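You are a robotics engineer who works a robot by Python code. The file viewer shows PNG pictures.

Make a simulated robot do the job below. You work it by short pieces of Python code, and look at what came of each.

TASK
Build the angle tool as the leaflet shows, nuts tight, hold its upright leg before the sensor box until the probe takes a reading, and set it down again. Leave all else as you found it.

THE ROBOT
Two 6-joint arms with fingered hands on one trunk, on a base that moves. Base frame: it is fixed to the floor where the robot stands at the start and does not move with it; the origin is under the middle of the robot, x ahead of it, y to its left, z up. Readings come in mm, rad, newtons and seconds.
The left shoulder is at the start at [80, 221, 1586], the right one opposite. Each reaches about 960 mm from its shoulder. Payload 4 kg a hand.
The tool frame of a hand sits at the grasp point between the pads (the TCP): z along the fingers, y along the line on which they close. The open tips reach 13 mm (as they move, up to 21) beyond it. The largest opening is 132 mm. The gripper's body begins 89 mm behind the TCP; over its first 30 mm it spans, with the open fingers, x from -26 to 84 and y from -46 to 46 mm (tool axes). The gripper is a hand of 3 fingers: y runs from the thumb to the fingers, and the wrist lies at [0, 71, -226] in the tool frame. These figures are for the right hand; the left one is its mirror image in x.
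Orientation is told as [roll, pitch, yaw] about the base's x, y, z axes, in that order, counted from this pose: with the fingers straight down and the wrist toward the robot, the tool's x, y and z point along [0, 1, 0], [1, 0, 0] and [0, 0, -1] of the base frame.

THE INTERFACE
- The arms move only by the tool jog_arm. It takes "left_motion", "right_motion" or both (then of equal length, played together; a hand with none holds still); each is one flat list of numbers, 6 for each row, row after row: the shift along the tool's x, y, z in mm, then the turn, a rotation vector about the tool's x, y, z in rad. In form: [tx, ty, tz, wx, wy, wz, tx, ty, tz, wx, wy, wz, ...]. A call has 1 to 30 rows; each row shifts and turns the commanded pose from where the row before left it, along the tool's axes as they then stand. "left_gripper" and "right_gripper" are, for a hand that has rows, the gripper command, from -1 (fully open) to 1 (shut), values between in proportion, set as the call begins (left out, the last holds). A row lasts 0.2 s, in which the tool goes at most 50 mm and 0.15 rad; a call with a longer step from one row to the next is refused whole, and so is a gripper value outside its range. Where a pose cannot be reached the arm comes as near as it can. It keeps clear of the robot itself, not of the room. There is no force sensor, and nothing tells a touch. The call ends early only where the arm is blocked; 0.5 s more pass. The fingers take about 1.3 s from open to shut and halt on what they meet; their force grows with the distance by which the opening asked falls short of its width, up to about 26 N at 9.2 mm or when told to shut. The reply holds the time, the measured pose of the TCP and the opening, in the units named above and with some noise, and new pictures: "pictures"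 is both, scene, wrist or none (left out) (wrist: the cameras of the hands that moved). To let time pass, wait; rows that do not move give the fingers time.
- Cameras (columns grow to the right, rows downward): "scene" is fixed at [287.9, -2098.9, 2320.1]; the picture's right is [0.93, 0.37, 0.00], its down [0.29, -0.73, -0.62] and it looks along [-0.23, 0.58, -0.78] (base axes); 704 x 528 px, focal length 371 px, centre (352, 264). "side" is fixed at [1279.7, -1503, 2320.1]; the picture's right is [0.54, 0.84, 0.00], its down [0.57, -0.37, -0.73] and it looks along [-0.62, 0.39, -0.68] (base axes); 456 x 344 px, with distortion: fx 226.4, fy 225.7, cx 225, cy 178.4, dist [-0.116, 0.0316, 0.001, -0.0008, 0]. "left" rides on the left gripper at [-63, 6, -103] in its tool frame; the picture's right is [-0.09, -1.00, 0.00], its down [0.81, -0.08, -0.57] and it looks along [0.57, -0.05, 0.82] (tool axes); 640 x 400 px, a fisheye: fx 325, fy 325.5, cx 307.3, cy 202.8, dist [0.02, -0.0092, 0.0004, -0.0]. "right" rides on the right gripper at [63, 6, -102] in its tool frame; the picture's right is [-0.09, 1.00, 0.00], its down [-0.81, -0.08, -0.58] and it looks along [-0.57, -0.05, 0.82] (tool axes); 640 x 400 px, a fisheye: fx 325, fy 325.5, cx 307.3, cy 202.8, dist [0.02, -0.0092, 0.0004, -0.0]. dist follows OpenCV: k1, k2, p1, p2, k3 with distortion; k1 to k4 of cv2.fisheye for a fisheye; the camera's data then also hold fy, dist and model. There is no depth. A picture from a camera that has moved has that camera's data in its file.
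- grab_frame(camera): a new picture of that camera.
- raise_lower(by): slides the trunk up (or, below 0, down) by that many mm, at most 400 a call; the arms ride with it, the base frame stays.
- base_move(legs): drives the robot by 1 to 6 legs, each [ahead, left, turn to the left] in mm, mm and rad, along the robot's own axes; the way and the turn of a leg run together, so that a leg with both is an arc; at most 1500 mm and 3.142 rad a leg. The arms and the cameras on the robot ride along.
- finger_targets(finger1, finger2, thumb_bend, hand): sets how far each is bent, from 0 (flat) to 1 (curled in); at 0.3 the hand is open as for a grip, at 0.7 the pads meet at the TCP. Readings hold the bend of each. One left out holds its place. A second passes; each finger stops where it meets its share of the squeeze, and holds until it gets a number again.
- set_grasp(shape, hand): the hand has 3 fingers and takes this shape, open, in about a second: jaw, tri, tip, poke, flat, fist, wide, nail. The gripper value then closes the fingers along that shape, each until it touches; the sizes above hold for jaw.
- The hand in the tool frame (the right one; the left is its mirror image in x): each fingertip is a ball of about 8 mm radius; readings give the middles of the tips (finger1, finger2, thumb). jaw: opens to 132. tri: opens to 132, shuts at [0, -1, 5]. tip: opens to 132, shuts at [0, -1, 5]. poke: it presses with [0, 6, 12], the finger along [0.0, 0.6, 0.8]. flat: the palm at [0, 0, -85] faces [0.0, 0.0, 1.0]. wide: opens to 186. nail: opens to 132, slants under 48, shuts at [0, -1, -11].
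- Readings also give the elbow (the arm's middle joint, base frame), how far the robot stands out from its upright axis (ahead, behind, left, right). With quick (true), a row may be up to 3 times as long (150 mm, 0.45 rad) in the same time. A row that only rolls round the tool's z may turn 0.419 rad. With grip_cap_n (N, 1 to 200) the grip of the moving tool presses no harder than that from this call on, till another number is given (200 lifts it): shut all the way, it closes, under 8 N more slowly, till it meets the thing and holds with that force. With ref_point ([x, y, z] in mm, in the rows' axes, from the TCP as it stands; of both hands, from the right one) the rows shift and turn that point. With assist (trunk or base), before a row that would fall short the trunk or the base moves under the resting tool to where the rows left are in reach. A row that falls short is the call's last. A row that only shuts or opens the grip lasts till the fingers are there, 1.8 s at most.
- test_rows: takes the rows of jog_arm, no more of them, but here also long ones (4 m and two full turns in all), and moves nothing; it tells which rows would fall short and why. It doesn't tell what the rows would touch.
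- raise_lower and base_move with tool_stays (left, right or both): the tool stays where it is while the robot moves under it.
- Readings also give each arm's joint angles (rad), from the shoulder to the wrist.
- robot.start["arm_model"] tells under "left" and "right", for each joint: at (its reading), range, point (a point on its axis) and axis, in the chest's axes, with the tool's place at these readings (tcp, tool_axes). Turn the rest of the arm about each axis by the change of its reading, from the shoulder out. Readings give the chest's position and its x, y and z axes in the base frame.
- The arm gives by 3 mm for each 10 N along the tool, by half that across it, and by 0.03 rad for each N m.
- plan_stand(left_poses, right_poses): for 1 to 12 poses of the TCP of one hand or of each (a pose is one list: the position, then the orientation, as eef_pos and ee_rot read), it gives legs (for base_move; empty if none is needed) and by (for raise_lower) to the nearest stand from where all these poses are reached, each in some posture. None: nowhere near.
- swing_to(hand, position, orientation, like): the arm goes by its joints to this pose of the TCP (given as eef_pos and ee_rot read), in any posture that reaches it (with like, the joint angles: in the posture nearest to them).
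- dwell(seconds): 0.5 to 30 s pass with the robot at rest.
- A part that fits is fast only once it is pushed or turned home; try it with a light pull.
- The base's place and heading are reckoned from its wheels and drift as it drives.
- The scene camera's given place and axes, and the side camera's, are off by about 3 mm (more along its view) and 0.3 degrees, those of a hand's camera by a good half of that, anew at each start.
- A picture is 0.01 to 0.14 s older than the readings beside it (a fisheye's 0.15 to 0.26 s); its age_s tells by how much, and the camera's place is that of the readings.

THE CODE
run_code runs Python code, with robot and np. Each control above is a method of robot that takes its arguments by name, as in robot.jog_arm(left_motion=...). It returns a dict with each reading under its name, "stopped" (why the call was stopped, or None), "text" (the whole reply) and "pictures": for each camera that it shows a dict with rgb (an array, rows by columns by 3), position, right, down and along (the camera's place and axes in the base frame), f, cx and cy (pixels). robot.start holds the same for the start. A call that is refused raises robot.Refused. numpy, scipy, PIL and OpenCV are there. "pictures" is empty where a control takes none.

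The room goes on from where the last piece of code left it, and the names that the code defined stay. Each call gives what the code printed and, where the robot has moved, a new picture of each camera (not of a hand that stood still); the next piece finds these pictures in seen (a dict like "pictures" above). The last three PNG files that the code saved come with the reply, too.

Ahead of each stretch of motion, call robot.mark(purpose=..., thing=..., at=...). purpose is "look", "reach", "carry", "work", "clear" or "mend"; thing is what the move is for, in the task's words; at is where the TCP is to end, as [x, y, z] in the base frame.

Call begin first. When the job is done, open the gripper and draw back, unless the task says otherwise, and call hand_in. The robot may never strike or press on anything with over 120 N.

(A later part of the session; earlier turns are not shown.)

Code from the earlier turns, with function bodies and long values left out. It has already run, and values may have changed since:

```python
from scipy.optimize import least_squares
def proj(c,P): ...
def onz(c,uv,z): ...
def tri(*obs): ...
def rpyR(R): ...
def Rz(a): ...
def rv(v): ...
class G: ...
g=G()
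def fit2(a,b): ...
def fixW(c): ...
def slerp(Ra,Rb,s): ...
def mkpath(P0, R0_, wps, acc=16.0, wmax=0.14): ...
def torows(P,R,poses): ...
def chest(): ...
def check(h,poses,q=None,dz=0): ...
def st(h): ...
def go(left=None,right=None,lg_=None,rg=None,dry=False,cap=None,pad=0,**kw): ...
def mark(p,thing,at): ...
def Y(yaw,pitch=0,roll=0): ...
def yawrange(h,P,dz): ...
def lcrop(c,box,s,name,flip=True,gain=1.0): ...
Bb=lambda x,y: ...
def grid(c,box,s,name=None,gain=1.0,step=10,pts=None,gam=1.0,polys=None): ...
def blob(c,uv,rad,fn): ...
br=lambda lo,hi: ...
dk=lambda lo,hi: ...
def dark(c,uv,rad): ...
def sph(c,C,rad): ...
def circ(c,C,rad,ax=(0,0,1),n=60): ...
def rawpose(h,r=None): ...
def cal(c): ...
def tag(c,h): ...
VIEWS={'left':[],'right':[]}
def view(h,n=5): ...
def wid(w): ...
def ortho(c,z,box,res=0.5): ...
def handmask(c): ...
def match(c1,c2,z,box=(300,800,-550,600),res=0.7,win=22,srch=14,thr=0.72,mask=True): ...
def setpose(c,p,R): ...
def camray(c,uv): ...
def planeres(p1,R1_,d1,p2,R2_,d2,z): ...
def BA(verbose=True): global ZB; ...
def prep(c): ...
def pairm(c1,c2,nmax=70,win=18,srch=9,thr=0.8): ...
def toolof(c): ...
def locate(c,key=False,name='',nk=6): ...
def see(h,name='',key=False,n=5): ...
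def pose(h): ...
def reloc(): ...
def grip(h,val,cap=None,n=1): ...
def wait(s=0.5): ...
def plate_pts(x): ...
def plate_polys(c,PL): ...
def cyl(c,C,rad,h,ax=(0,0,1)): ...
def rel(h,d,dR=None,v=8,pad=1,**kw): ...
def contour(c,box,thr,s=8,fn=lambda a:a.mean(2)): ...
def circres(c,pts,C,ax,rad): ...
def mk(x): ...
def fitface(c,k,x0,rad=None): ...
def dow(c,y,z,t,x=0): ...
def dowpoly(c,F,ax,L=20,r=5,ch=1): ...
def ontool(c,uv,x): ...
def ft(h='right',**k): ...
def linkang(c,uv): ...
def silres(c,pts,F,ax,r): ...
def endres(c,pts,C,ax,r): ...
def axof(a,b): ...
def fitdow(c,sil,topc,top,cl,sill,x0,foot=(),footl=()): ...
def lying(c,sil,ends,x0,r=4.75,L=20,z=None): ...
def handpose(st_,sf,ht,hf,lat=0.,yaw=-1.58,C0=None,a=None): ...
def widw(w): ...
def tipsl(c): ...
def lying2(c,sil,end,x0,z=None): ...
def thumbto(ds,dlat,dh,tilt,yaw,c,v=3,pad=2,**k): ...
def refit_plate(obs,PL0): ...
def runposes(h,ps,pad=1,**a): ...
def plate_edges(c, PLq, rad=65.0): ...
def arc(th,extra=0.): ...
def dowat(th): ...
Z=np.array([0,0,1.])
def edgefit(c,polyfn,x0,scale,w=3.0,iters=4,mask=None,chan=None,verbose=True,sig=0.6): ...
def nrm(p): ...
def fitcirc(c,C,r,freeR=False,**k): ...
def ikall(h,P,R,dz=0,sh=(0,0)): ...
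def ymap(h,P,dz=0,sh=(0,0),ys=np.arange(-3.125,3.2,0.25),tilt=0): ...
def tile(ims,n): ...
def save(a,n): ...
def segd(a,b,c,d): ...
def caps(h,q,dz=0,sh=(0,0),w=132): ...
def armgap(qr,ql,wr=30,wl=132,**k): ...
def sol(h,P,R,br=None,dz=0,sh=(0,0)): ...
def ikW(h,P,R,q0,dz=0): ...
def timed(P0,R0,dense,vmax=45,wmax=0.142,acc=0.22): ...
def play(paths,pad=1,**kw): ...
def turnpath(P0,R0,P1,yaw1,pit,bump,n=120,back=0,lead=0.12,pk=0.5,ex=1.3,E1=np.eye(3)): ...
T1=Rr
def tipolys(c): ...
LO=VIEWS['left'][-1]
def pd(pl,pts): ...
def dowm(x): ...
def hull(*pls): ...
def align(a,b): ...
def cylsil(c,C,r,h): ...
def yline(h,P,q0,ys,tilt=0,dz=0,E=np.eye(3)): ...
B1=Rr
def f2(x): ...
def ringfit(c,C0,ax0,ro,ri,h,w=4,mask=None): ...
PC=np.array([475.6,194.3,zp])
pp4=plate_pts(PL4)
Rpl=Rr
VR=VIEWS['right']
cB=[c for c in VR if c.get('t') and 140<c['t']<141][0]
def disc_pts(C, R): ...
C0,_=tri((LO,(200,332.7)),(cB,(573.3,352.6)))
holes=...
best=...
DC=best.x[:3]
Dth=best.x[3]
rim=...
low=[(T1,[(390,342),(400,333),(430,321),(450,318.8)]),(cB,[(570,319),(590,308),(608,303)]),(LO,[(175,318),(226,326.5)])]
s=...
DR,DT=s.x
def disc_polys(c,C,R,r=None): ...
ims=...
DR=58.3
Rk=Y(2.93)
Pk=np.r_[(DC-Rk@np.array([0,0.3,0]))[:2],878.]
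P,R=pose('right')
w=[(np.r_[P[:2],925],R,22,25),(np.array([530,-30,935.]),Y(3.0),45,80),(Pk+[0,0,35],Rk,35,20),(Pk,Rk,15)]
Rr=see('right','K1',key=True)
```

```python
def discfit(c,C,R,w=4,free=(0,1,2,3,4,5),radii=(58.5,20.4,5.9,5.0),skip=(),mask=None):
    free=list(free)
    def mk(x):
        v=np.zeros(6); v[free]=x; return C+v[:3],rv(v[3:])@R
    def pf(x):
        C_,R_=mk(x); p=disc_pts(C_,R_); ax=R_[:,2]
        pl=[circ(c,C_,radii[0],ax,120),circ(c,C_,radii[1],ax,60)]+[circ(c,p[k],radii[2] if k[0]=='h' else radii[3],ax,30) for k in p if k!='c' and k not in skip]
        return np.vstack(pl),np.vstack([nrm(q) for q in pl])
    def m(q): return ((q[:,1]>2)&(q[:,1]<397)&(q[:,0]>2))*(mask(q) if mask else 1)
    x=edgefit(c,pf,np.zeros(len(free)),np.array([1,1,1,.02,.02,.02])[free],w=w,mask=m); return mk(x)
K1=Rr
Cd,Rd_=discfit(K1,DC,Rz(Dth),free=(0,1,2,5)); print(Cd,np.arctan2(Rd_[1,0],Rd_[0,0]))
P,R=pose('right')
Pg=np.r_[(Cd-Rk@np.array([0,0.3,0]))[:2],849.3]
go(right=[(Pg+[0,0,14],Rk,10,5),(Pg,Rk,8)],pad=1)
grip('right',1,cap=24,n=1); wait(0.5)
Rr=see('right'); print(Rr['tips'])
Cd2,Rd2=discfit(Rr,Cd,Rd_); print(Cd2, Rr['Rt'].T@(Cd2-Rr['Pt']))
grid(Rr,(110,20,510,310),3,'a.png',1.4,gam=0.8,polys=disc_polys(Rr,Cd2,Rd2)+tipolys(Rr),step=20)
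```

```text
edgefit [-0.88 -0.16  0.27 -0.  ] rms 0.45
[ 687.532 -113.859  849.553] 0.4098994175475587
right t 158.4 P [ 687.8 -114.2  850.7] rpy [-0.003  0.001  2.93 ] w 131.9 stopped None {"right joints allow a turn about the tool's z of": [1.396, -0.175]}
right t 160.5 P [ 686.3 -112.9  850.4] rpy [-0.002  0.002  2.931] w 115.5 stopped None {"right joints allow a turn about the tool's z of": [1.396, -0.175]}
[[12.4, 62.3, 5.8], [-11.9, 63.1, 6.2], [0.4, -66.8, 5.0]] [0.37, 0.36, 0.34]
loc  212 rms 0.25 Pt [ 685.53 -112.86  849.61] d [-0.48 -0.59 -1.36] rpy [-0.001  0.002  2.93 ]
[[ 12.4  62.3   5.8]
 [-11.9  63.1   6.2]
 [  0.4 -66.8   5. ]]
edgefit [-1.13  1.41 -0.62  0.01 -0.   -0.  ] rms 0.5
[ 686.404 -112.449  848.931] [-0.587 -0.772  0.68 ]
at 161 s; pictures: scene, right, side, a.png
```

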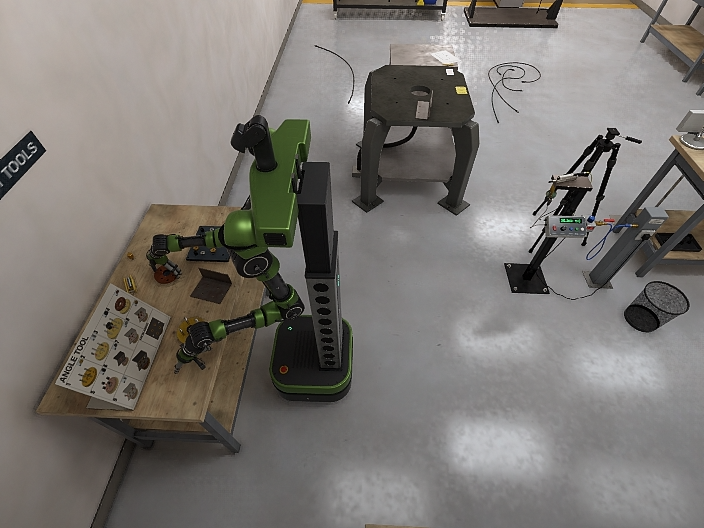

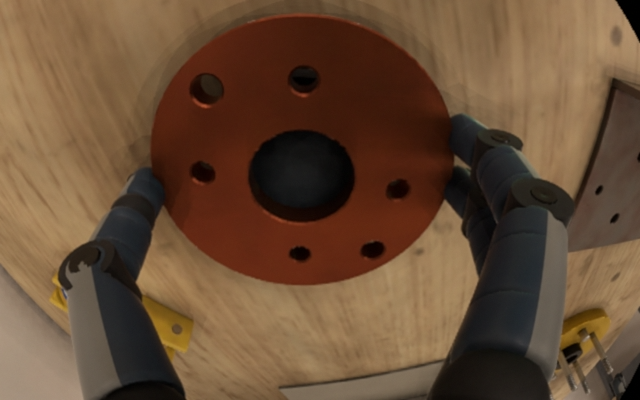

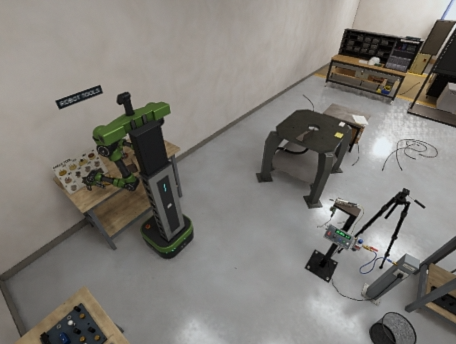

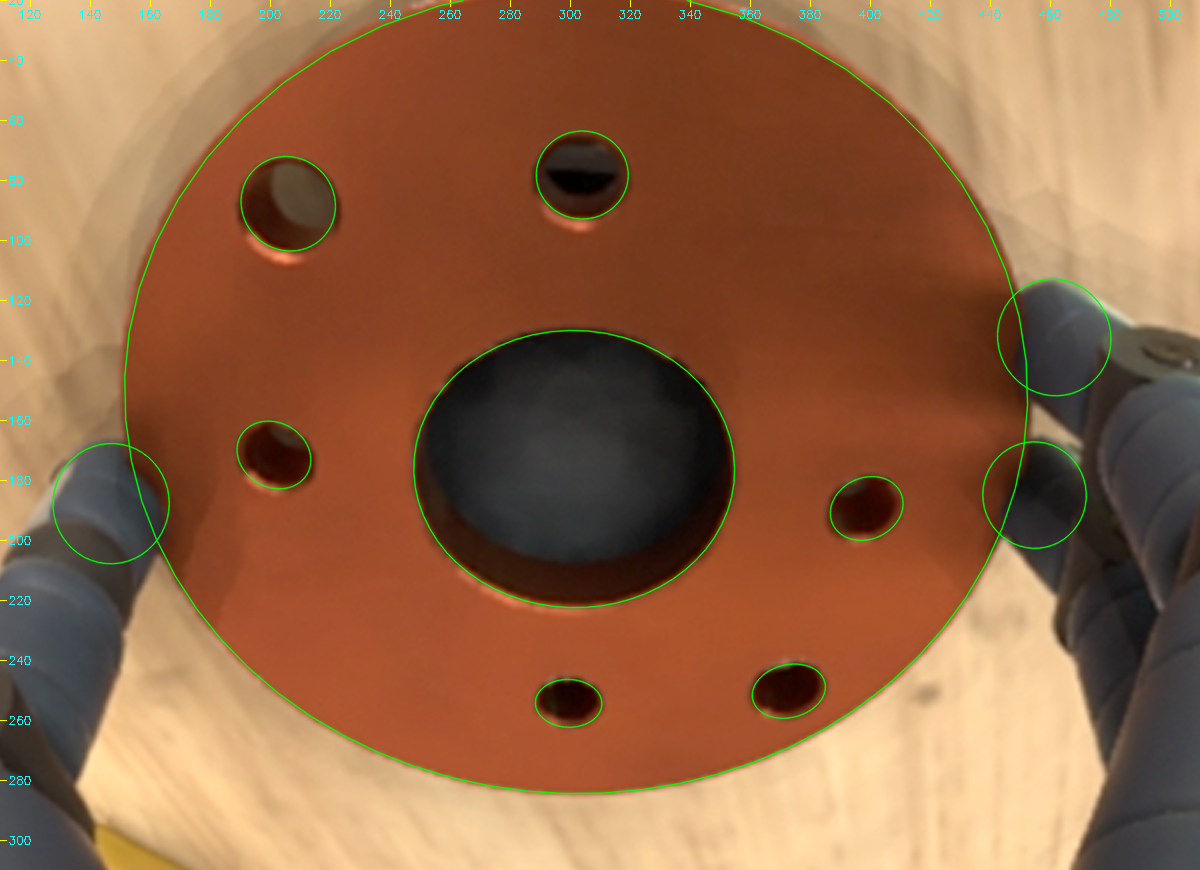

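```python
CT=Rr['Rt'].T@(Cd2-Rr['Pt']); RT=Rr['Rt'].T@Rd2
mark('carry','red disc',[475.6,194.3,847])
rel('right',[0,0,17],v=6,pad=2)
Rr=see('right'); print(Rr['tips'])
Cd3,Rd3=discfit(Rr,Rr['Pt']+Rr['Rt']@CT,Rr['Rt']@RT)
CT=Rr['Rt'].T@(Cd3-Rr['Pt']); RT=Rr['Rt'].T@Rd3; print(CT,Rd3[:,2])
grid(Rr,(110,10,510,310),3,'a.png',1.4,gam=0.8,polys=disc_polys(Rr,Cd3,Rd3),step=20)
```

```text
right t 162.1 P [ 686.  -113.7  866.7] rpy [-0.001  0.002  2.93 ] w 115.5 stopped None {"right joints allow a turn about the tool's z of": [1.571, -0.175]}
loc  135 rms 0.32 Pt [ 685.15 -112.75  863.85] d [-0.55 -0.02 -2.93] rpy [0.    0.002 2.93 ]
[[ 12.4  62.3   5.8]
 [-11.9  63.1   6.2]
 [  0.4 -66.8   5. ]]
edgefit [-0.06 -0.07  0.09 -0.01  0.   -0.  ] rms 0.46
[-0.509 -0.727  0.586] [-0.     0.001  1.   ]
at 162 s; pictures: scene, right, side, a.png
```

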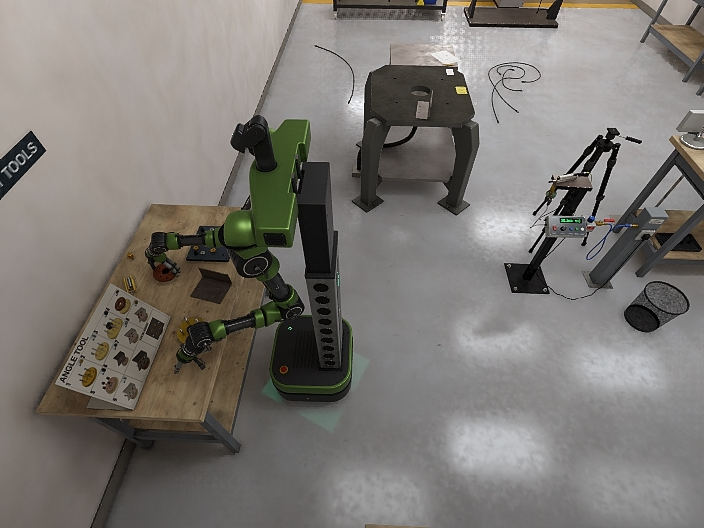

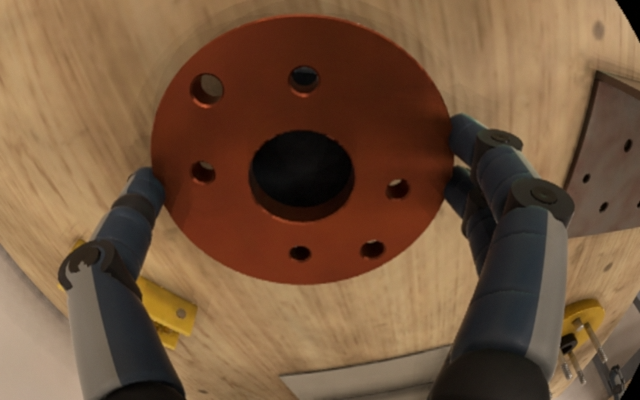

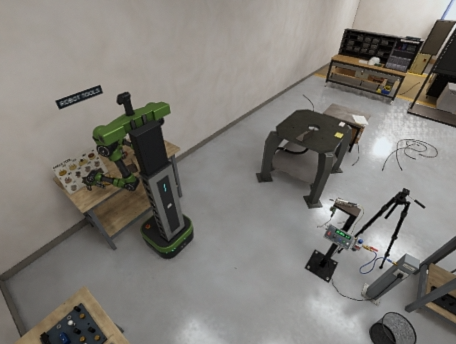

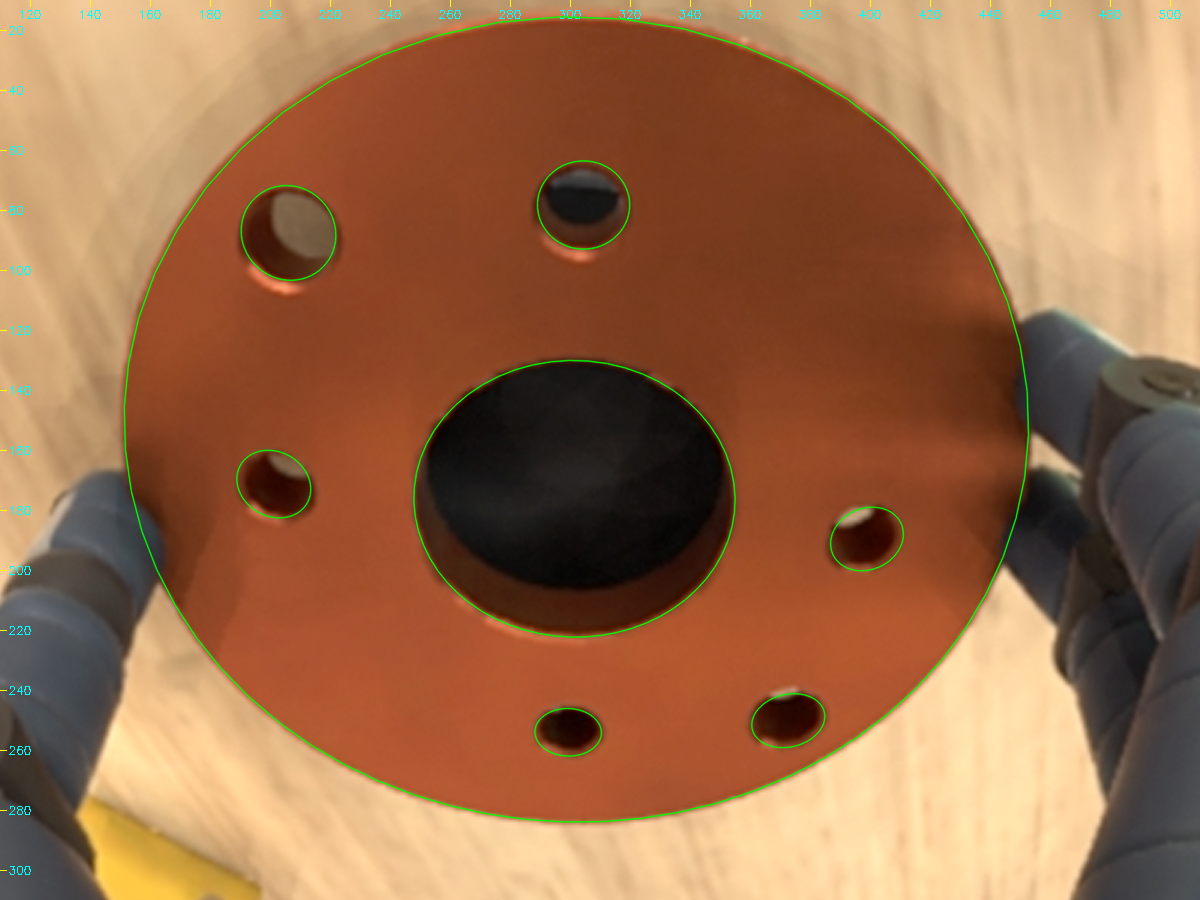

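```python
def holdpose(C,Rw,CT,RT): R=Rw@RT.T; return C-R@CT,R
Pt2,Rt2=holdpose(np.r_[PC[:2],888.1+8+11.3],Rz(-0.105),CT,RT); print(Pt2,rpyR(Rt2))
P,R=pose('right')
w=[(np.r_[P[:2]+[-15,5],925],R,25,35),(np.array([520,20,938.]),Y(2.6),42,90),(Pt2+[0,0,22],Rt2,30,14),(Pt2,Rt2,9)]
go(right=w,dry=True)
q,e,m=ikW('right',Pt2-[0,0,55],Rt2,g.r['right_joint angles']); print(q.round(2),m,armgap(q,g.r['left_joint angles'],wr=116))
mark('carry','red disc',Pt2-[0,0,58])
go(right=w,pad=2)
Rr=see('right'); L=see('left'); print(Rr['tips'])
Cd3,Rd3=discfit(Rr,Rr['Pt']+Rr['Rt']@CT,Rr['Rt']@RT); print(Cd3-PC,Rd3[:,2],np.arctan2(Rd3[1,0],Rd3[0,0]))
grid(Rr,(110,10,510,310),3,'a.png',1.4,gam=0.8,polys=disc_polys(Rr,Cd3,Rd3)+[(circ(Rr,pp4[k],3),(0,255,255)) for k in ('sa','sb','sc','sd')],step=20)
dp=disc_pts(Cd3-11.3*Rd3[:,2],Rd3)
grid(L,(120,230,300,360),6,'b.png',1.6,gam=0.7,polys=[circ(L,dp['c'],58.5,Rd3[:,2])]+[circ(L,dp[k],4.4) for k in ('sa','sb','sc','sd')]+[(circ(L,pp4[k],3),(0,255,255)) for k in ('sa','sb','sc','sd')],step=20)
```

```text
[474.717 194.399 907.984] [-0.001  0.002  2.42 ]
right 16 {'margin': np.float64(0.21), 'err': np.float64(0.0), 'dq': np.float64(0.11), 'q': array([-0.94,  0.56,  0.  ,  1.18, -0.71, -1.76, -1.62])}
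[-0.94  0.57  0.    1.01 -0.7  -1.63 -1.51] 0.3754539145874325 (44, 5, 6)
right t 167.0 P [477.7 193.7 911.7] rpy [ 0.005 -0.002  2.421] w 115.4 stopped None {"right joints allow a turn about the tool's z of": [0.349, -1.396]}
loc  420 rms 0.27 Pt [477.78 193.88 911.46] d [ 0.01 -0.43 -0.61] rpy [ 0.005 -0.001  2.418]
loc  420 rms 0.26 Pt [409.49 351.81 886.03] d [ 1.15 -0.25 -0.14] rpy [ 0.352 -0.001 -2.306]
[[ 12.4  62.3   5.8]
 [-11.9  63.1   6.2]
 [  0.4 -66.8   5. ]]
edgefit [ 0.1   0.06  0.13 -0.01  0.01  0.  ] rms 0.35
[ 3.157 -0.455 76.543] [0.013 0.009 1.   ] -0.10513545413606717
at 167 s; pictures: scene, right, side, a.png, b.png
```

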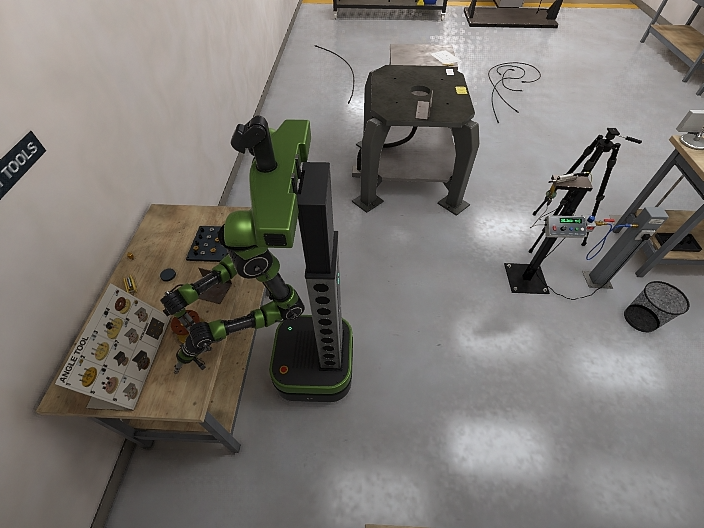

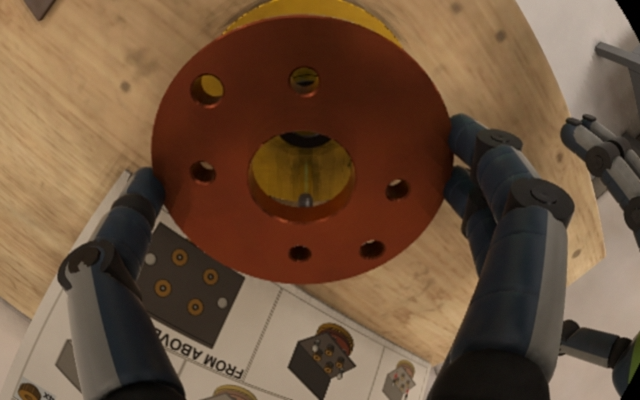

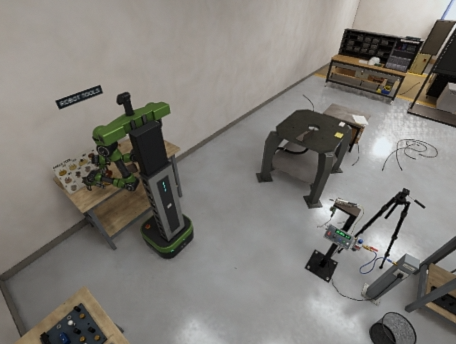

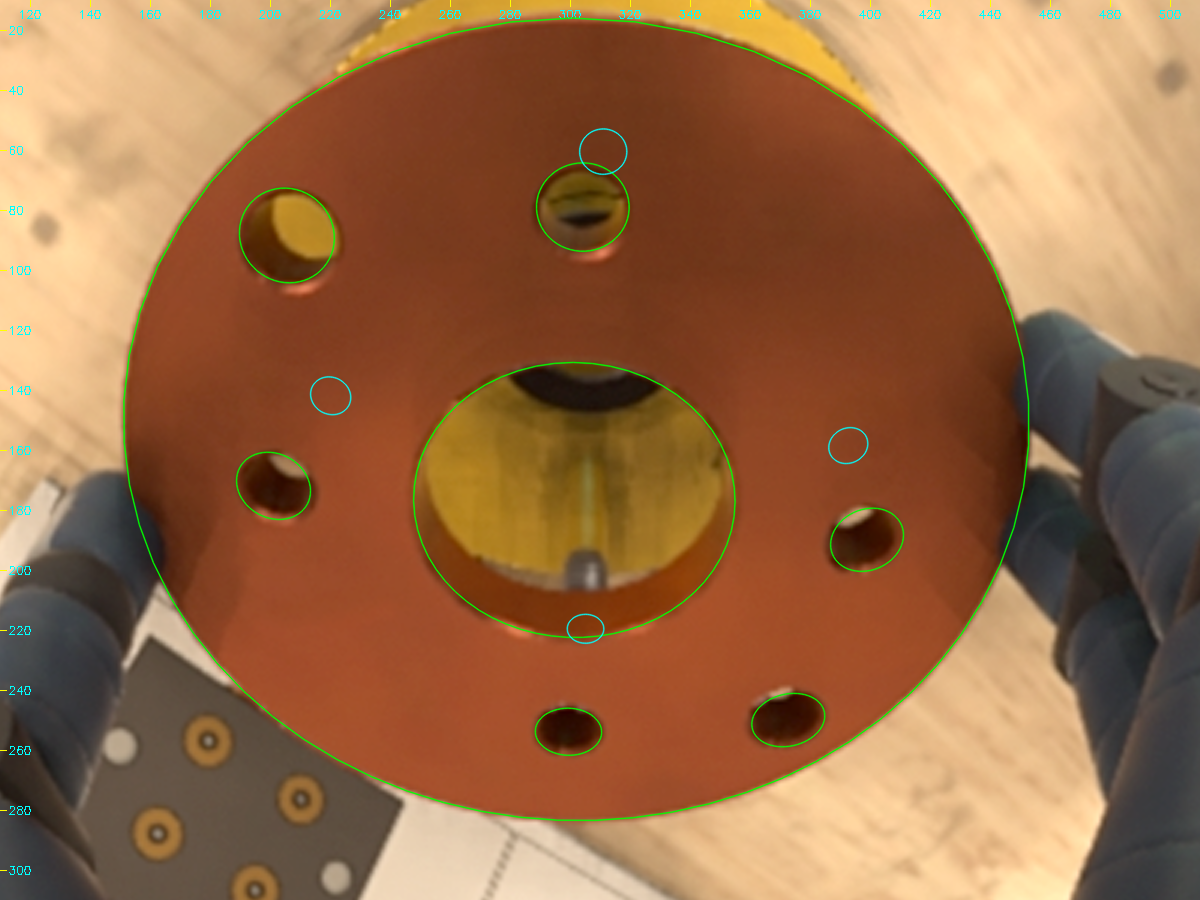

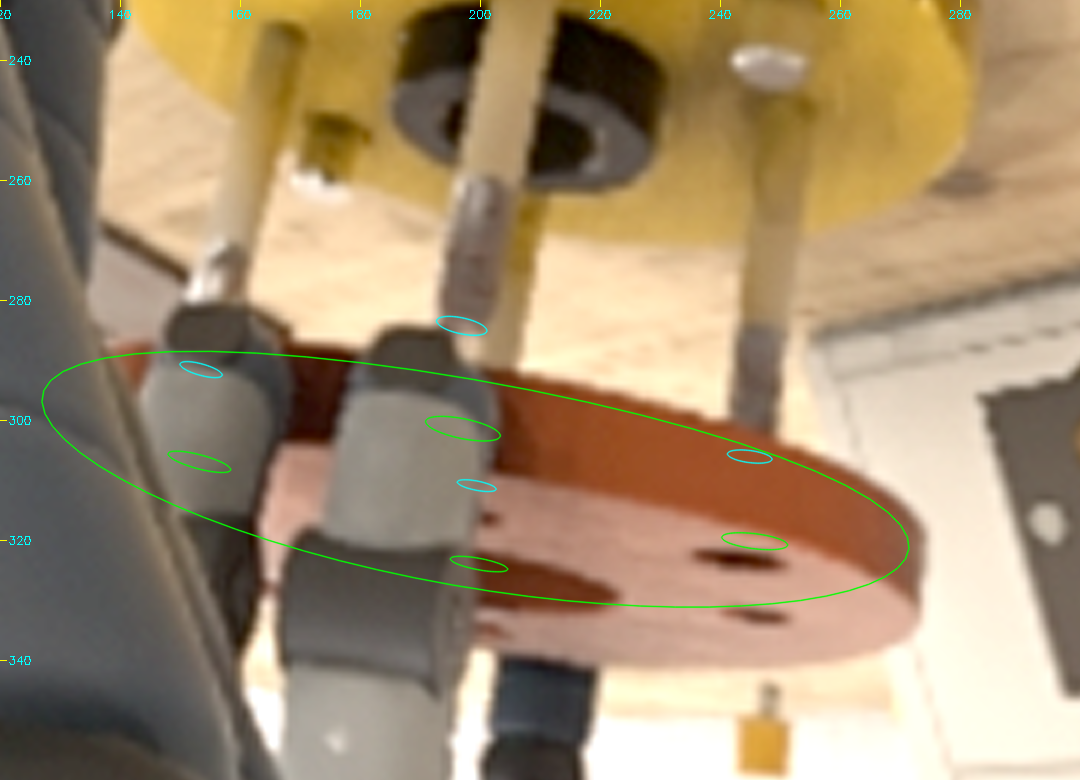

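```python
Rr=see('right',n=8); L=see('left',n=8)
Cd3,Rd3=discfit(Rr,Cd3,Rd3)
dt=disc_pts(Cd3,Rd3)
grid(L,(215,280,285,350),12,'b.png',1.6,gam=0.7,polys=[circ(L,Cd3-0.8*Z,59,Rd3[:,2]),circ(L,Cd3-11.3*Z,59,Rd3[:,2]),circ(L,Cd3,20.4,Rd3[:,2])]+[circ(L,dt[k],5.9 if k[0]=='h' else 5) for k in dt if k!='c']+[(p,(0,255,255)) for p in cyl(L,pp4['sb']-[0,0,53.6],4,53)])
a=grid(Rr,(240,120,370,230),6,None,1.7,gam=0.7,polys=[(p,(0,255,255)) for p in cyl(Rr,pp4['sb']-[0,0,53.6],4,53)+[circ(Rr,PC+11*Z,19.5),circ(Rr,PC,64.5)]])
b=grid(Rr,(200,0,420,50),3.5,None,1.3,gam=0.8,polys=[(circ(Rr,PC,64.5),(0,255,255))],step=20)
c_=grid(Rpl,(140,0,470,280),2.3,None,1.3,gam=0.8,polys=[(circ(Rpl,PC,64.5),(0,255,255))]+[circ(Rpl,pp4[k],3) for k in ('sa','sb','sc','sd')],step=20)
save(np.vstack([np.pad(i,((0,0),(0,780-i.shape[1]),(0,0))) for i in (a,b)]),'a.png'); save(c_,'c.png')
```

```text
loc  420 rms 0.27 Pt [477.8  193.88 911.46] d [ 0.03 -0.44 -0.61] rpy [ 0.005 -0.001  2.418]
loc  420 rms 0.24 Pt [409.49 351.83 886.05] d [ 1.15 -0.23 -0.11] rpy [ 0.351 -0.002 -2.306]
edgefit [ 0.01 -0.    0.01 -0.    0.   -0.  ] rms 0.35
at 167 s; pictures: b.png, a.png, c.png
```

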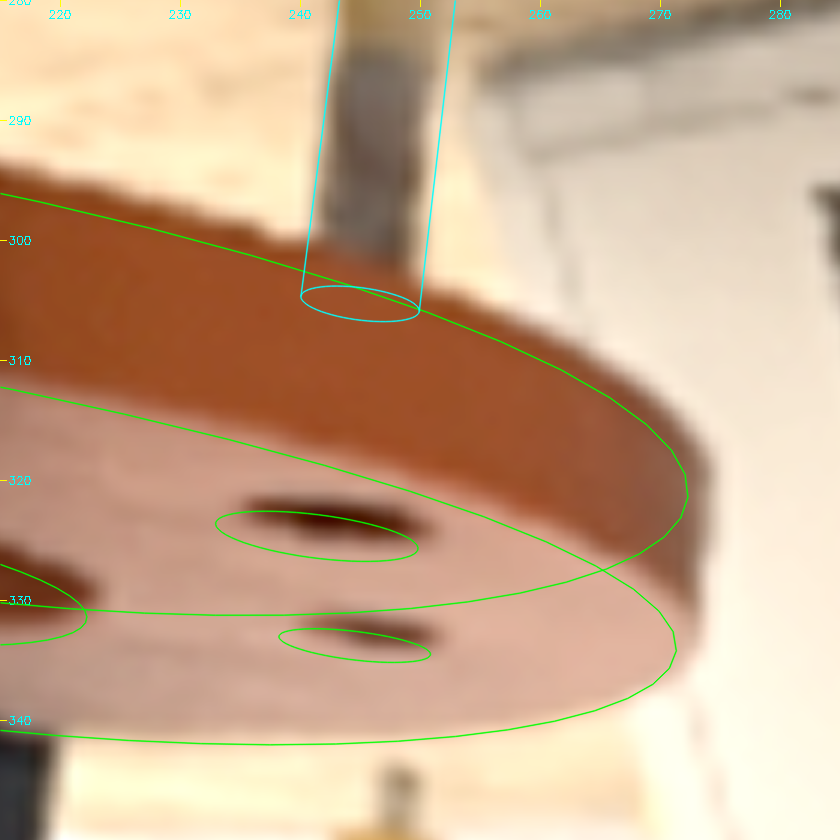

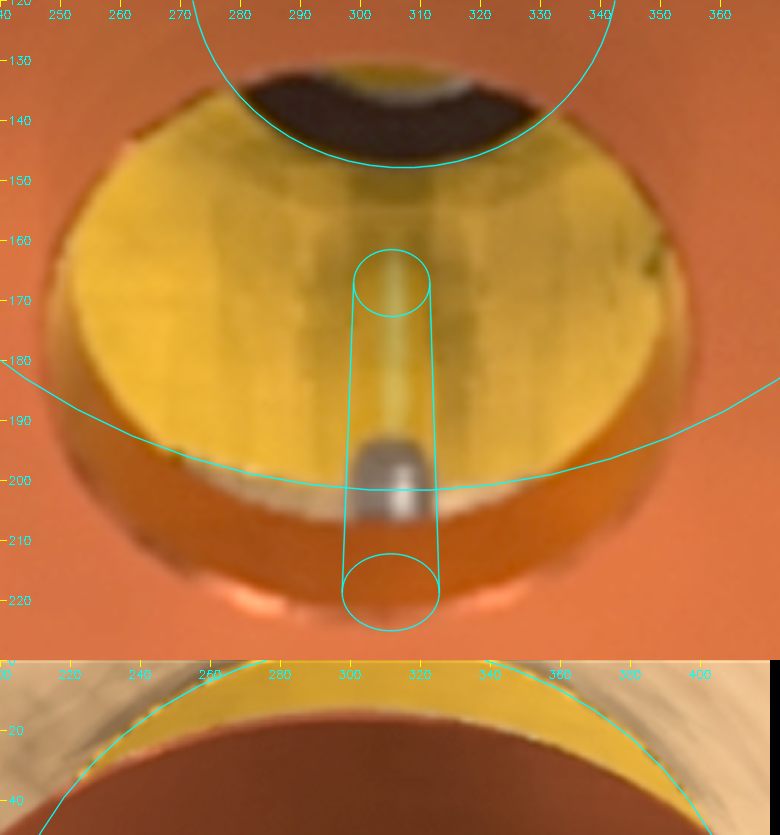

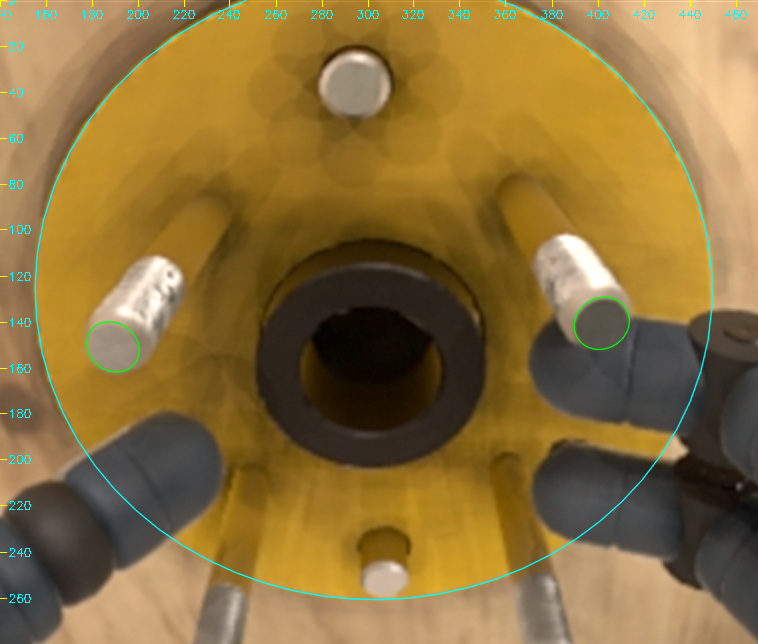

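```python
CT=Rr['Rt'].T@(Cd3-Rr['Pt'])+[-0.73,-0.07,1.2]; DT=11.7
P2,R2=holdpose(np.r_[PC[:2],888.1+1.8+DT],Rz(-0.105),CT,RT)
go(right=[(P2,R2,3.5)],pad=2)
def dlook():
    global Rr,L,Cd3,Rd3
    Rr=see('right',n=6); L=see('left',n=6)
    Cd3=Rr['Pt']+Rr['Rt']@CT; Rd3=Rr['Rt']@RT; print('model',Cd3-PC,Rd3[:,2],np.arctan2(Rd3[1,0],Rd3[0,0]))
    Cf,Rf=discfit(Rr,Cd3,Rd3,radii=(59.2,20.6,5.95,5.05)); print('fit',Cf-PC,Rf[:,2],np.arctan2(Rf[1,0],Rf[0,0]))
    dt=disc_pts(Cd3,Rd3); u=proj(L,Cd3)
    grid(L,(135,u[1]-45,285,u[1]+25),8,'b.png',1.6,gam=0.7,polys=[circ(L,Cd3-0.8*Z,59.5,Rd3[:,2]),circ(L,Cd3-DT*Z,59.5,Rd3[:,2])]+[circ(L,dt[k],5.9 if k[0]=='h' else 5) for k in dt if k!='c']+[(circ(L,pp4[k],3),(0,255,255)) for k in ('sa','sb','sc','sd')])
    grid(Rr,(170,50,430,280),4,'a.png',1.6,gam=0.7,polys=[circ(Rr,dt[k]-DT*Z,4.4) for k in ('sa','sb','sc','sd')]+[(circ(Rr,pp4[k],3),(0,255,255)) for k in ('sa','sb','sc','sd')]+[(circ(Rr,PC+11*Z,19.5),(0,255,255))],step=20)
dlook()
```

```text
right t 168.1 P [473.5 193.8 903.2] rpy [0.001 0.002 2.421] w 115.3 stopped None {"right joints allow a turn about the tool's z of": [0.524, -1.396]}
loc  420 rms 0.29 Pt [474.27 193.43 902.61] d [ 1.12 -1.25 -1.22] rpy [0.002 0.005 2.419]
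loc  391 rms 0.24 Pt [409.43 351.8  886.02] d [ 1.08 -0.25 -0.15] rpy [ 0.352 -0.002 -2.306]
model [ 0.184 -0.407 66.503] [-0.001  0.004  1.   ] -0.10626166607548691
edgefit [ 0.09 -0.09  0.01 -0.    0.01  0.  ] rms 0.34
fit [ 0.27  -0.495 66.509] [0.008 0.007 1.   ] -0.10242709565763826
at 168 s; pictures: scene, right, side, b.png, a.png
```

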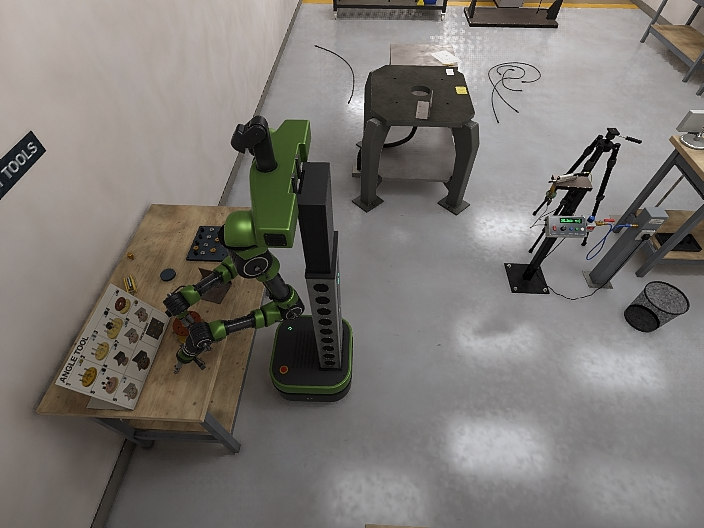

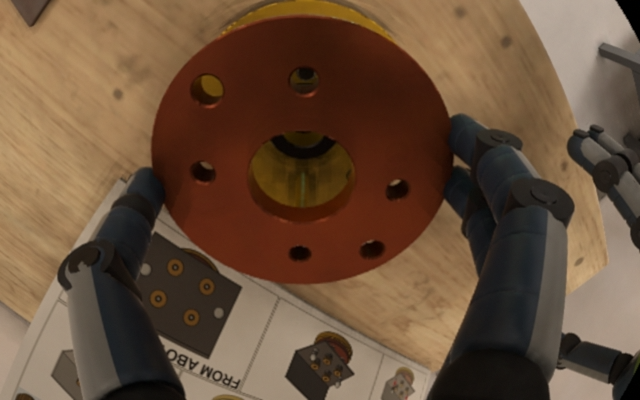

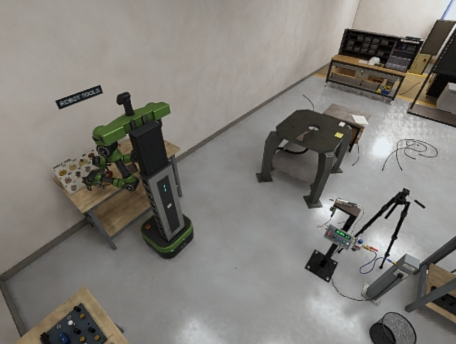

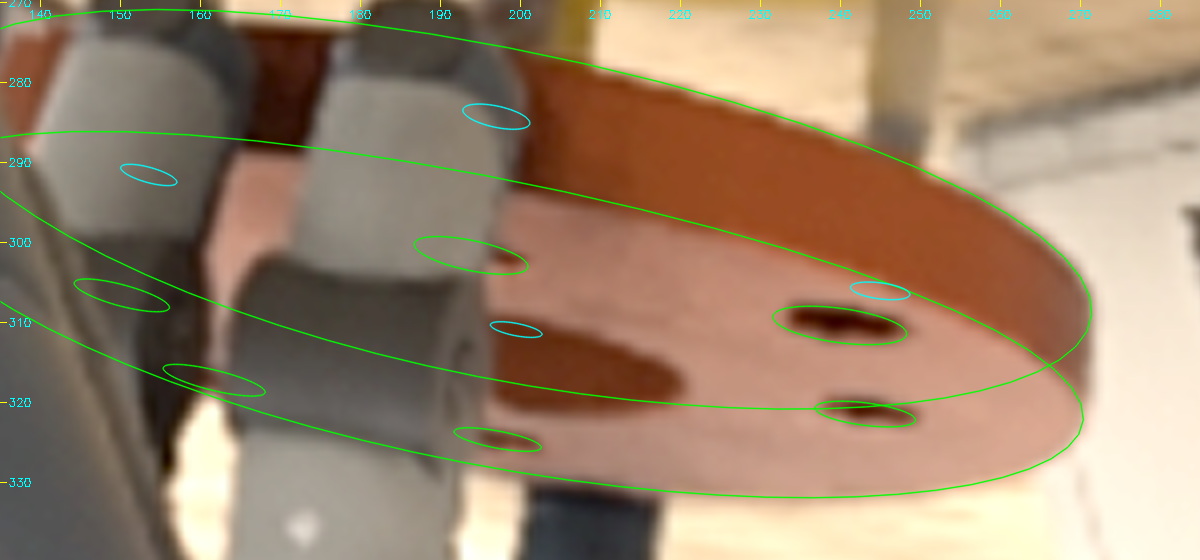

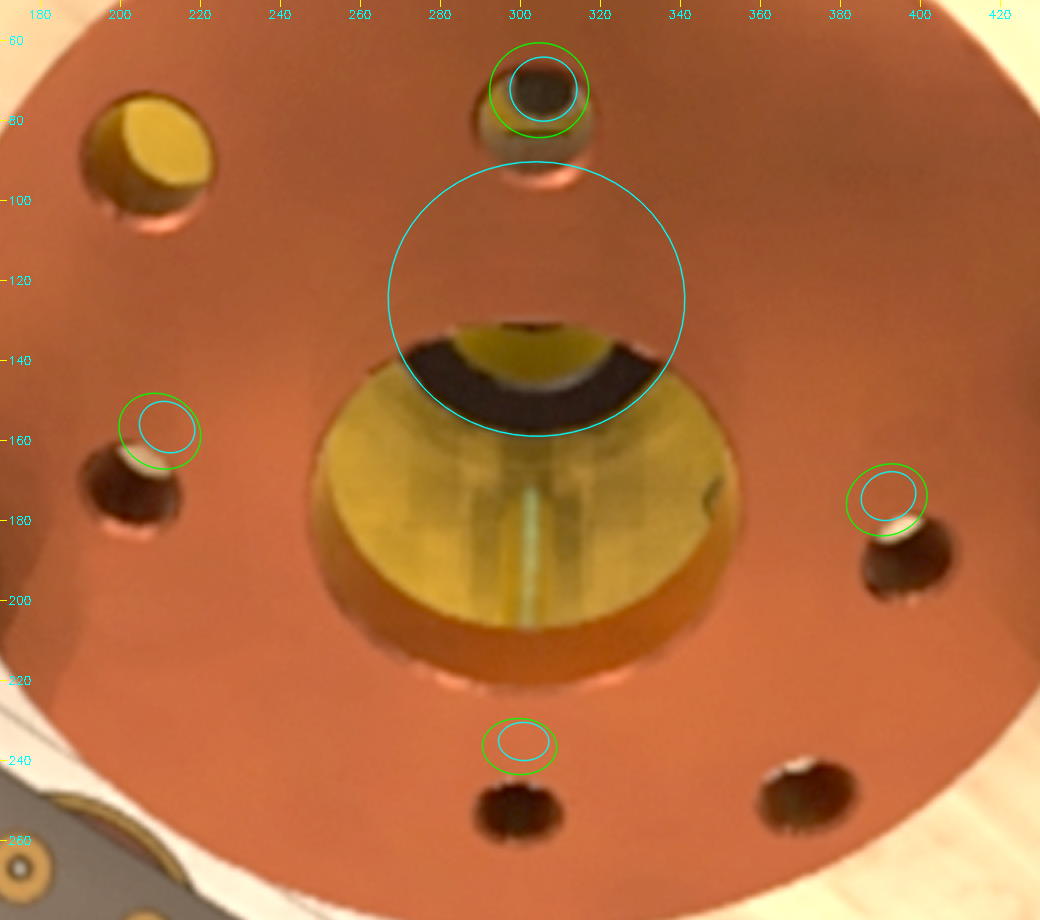

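```python
go(right=[(pose('right')[0]+[-0.2,0.4,-4],pose('right')[1],2,1),(pose('right')[0]+[-0.2,0.4,-14],pose('right')[1],4)],pad=2)
dlook()
```

```text
right t 169.6 P [472.8 194.  888.8] rpy [-0.002  0.003  2.421] w 115.3 stopped None {"right joints allow a turn about the tool's z of": [0.524, -1.396]}
loc  420 rms 0.29 Pt [473.39 193.37 888.8 ] d [ 0.96 -1.19 -0.02] rpy [0.001 0.005 2.418]
loc  394 rms 0.26 Pt [409.49 351.79 885.99] d [ 1.16 -0.27 -0.17] rpy [ 0.352 -0.001 -2.306]
model [-0.694 -0.475 52.7  ] [-0.002  0.004  1.   ] -0.10652884295743453
edgefit [-0.05  0.02 -0.06 -0.01  0.01 -0.  ] rms 0.38
fit [-0.739 -0.451 52.645] [0.004 0.01  1.   ] -0.10781622702603441
at 170 s; pictures: scene, right, side, b.png, a.png
```

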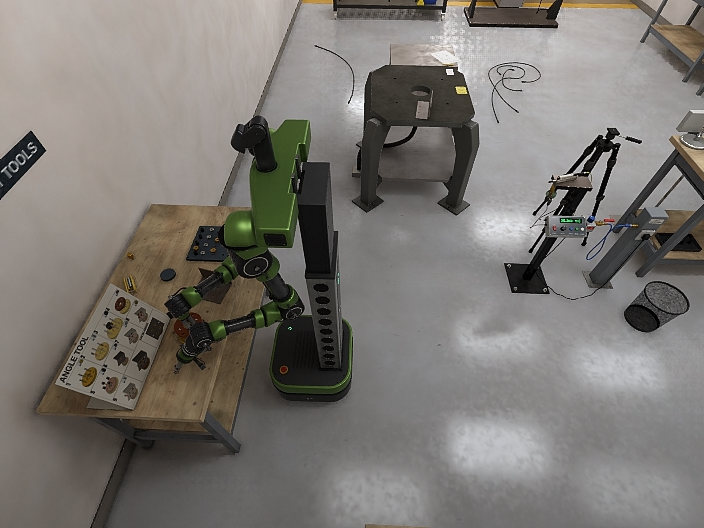

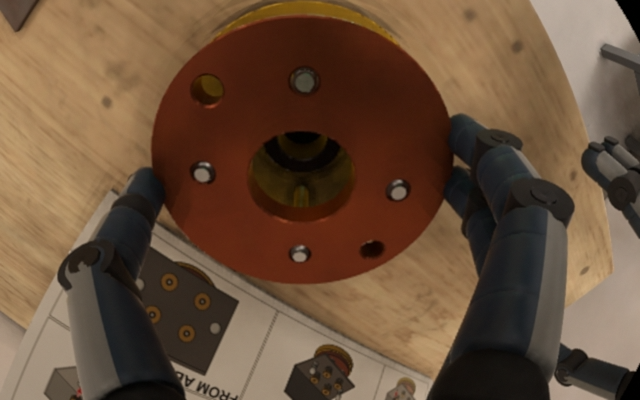

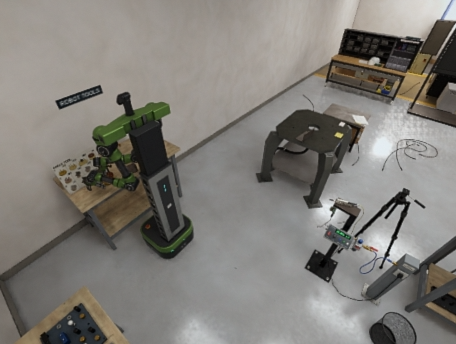

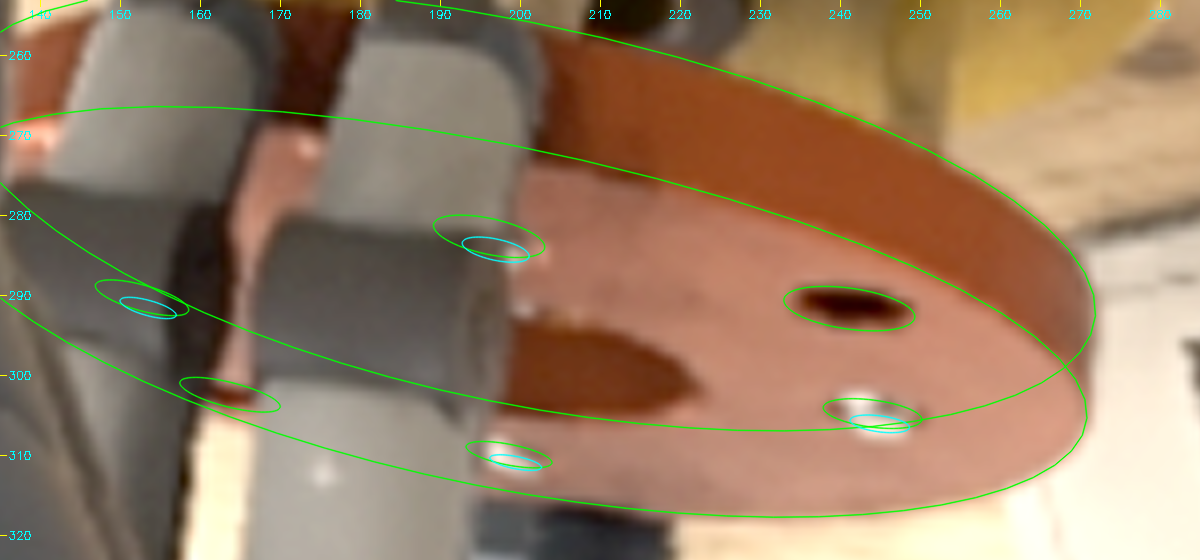

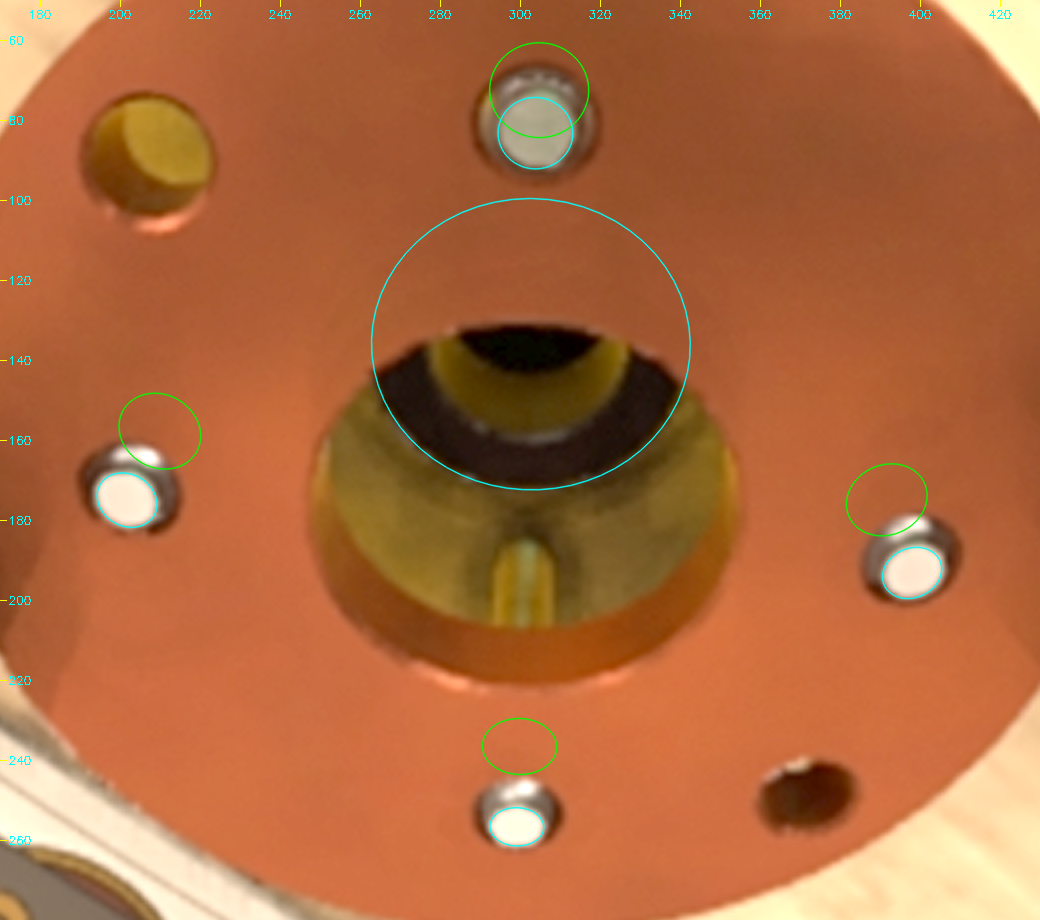

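```python
P,R=pose('right')
go(right=[(P+[0.4,0.3,-26],R,7,2),(P+[0.4,0.3,-38],R,3)],pad=2)
dlook()
```

```text
right t 171.7 P [474.  194.5 850.2] rpy [-0.     0.005  2.42 ] w 115.0 stopped None {"right joints allow a turn about the tool's z of": [4.538, -1.396]}
loc  298 rms 0.33 Pt [473.76 193.87 850.55] d [-0.51 -1.26 -0.01] rpy [0.001 0.006 2.417]
loc  392 rms 0.27 Pt [409.68 351.88 885.87] d [ 1.34 -0.18 -0.4 ] rpy [ 0.352 -0.002 -2.306]
model [-0.32   0.024 14.444] [-0.002  0.004  1.   ] -0.10803286384885334
edgefit [ 0.08  0.1  -0.37 -0.    0.    0.  ] rms 0.39
fit [-0.243  0.123 14.075] [0.001 0.005 1.   ] -0.10545604502879852
at 172 s; pictures: scene, right, side, b.png, a.png
```

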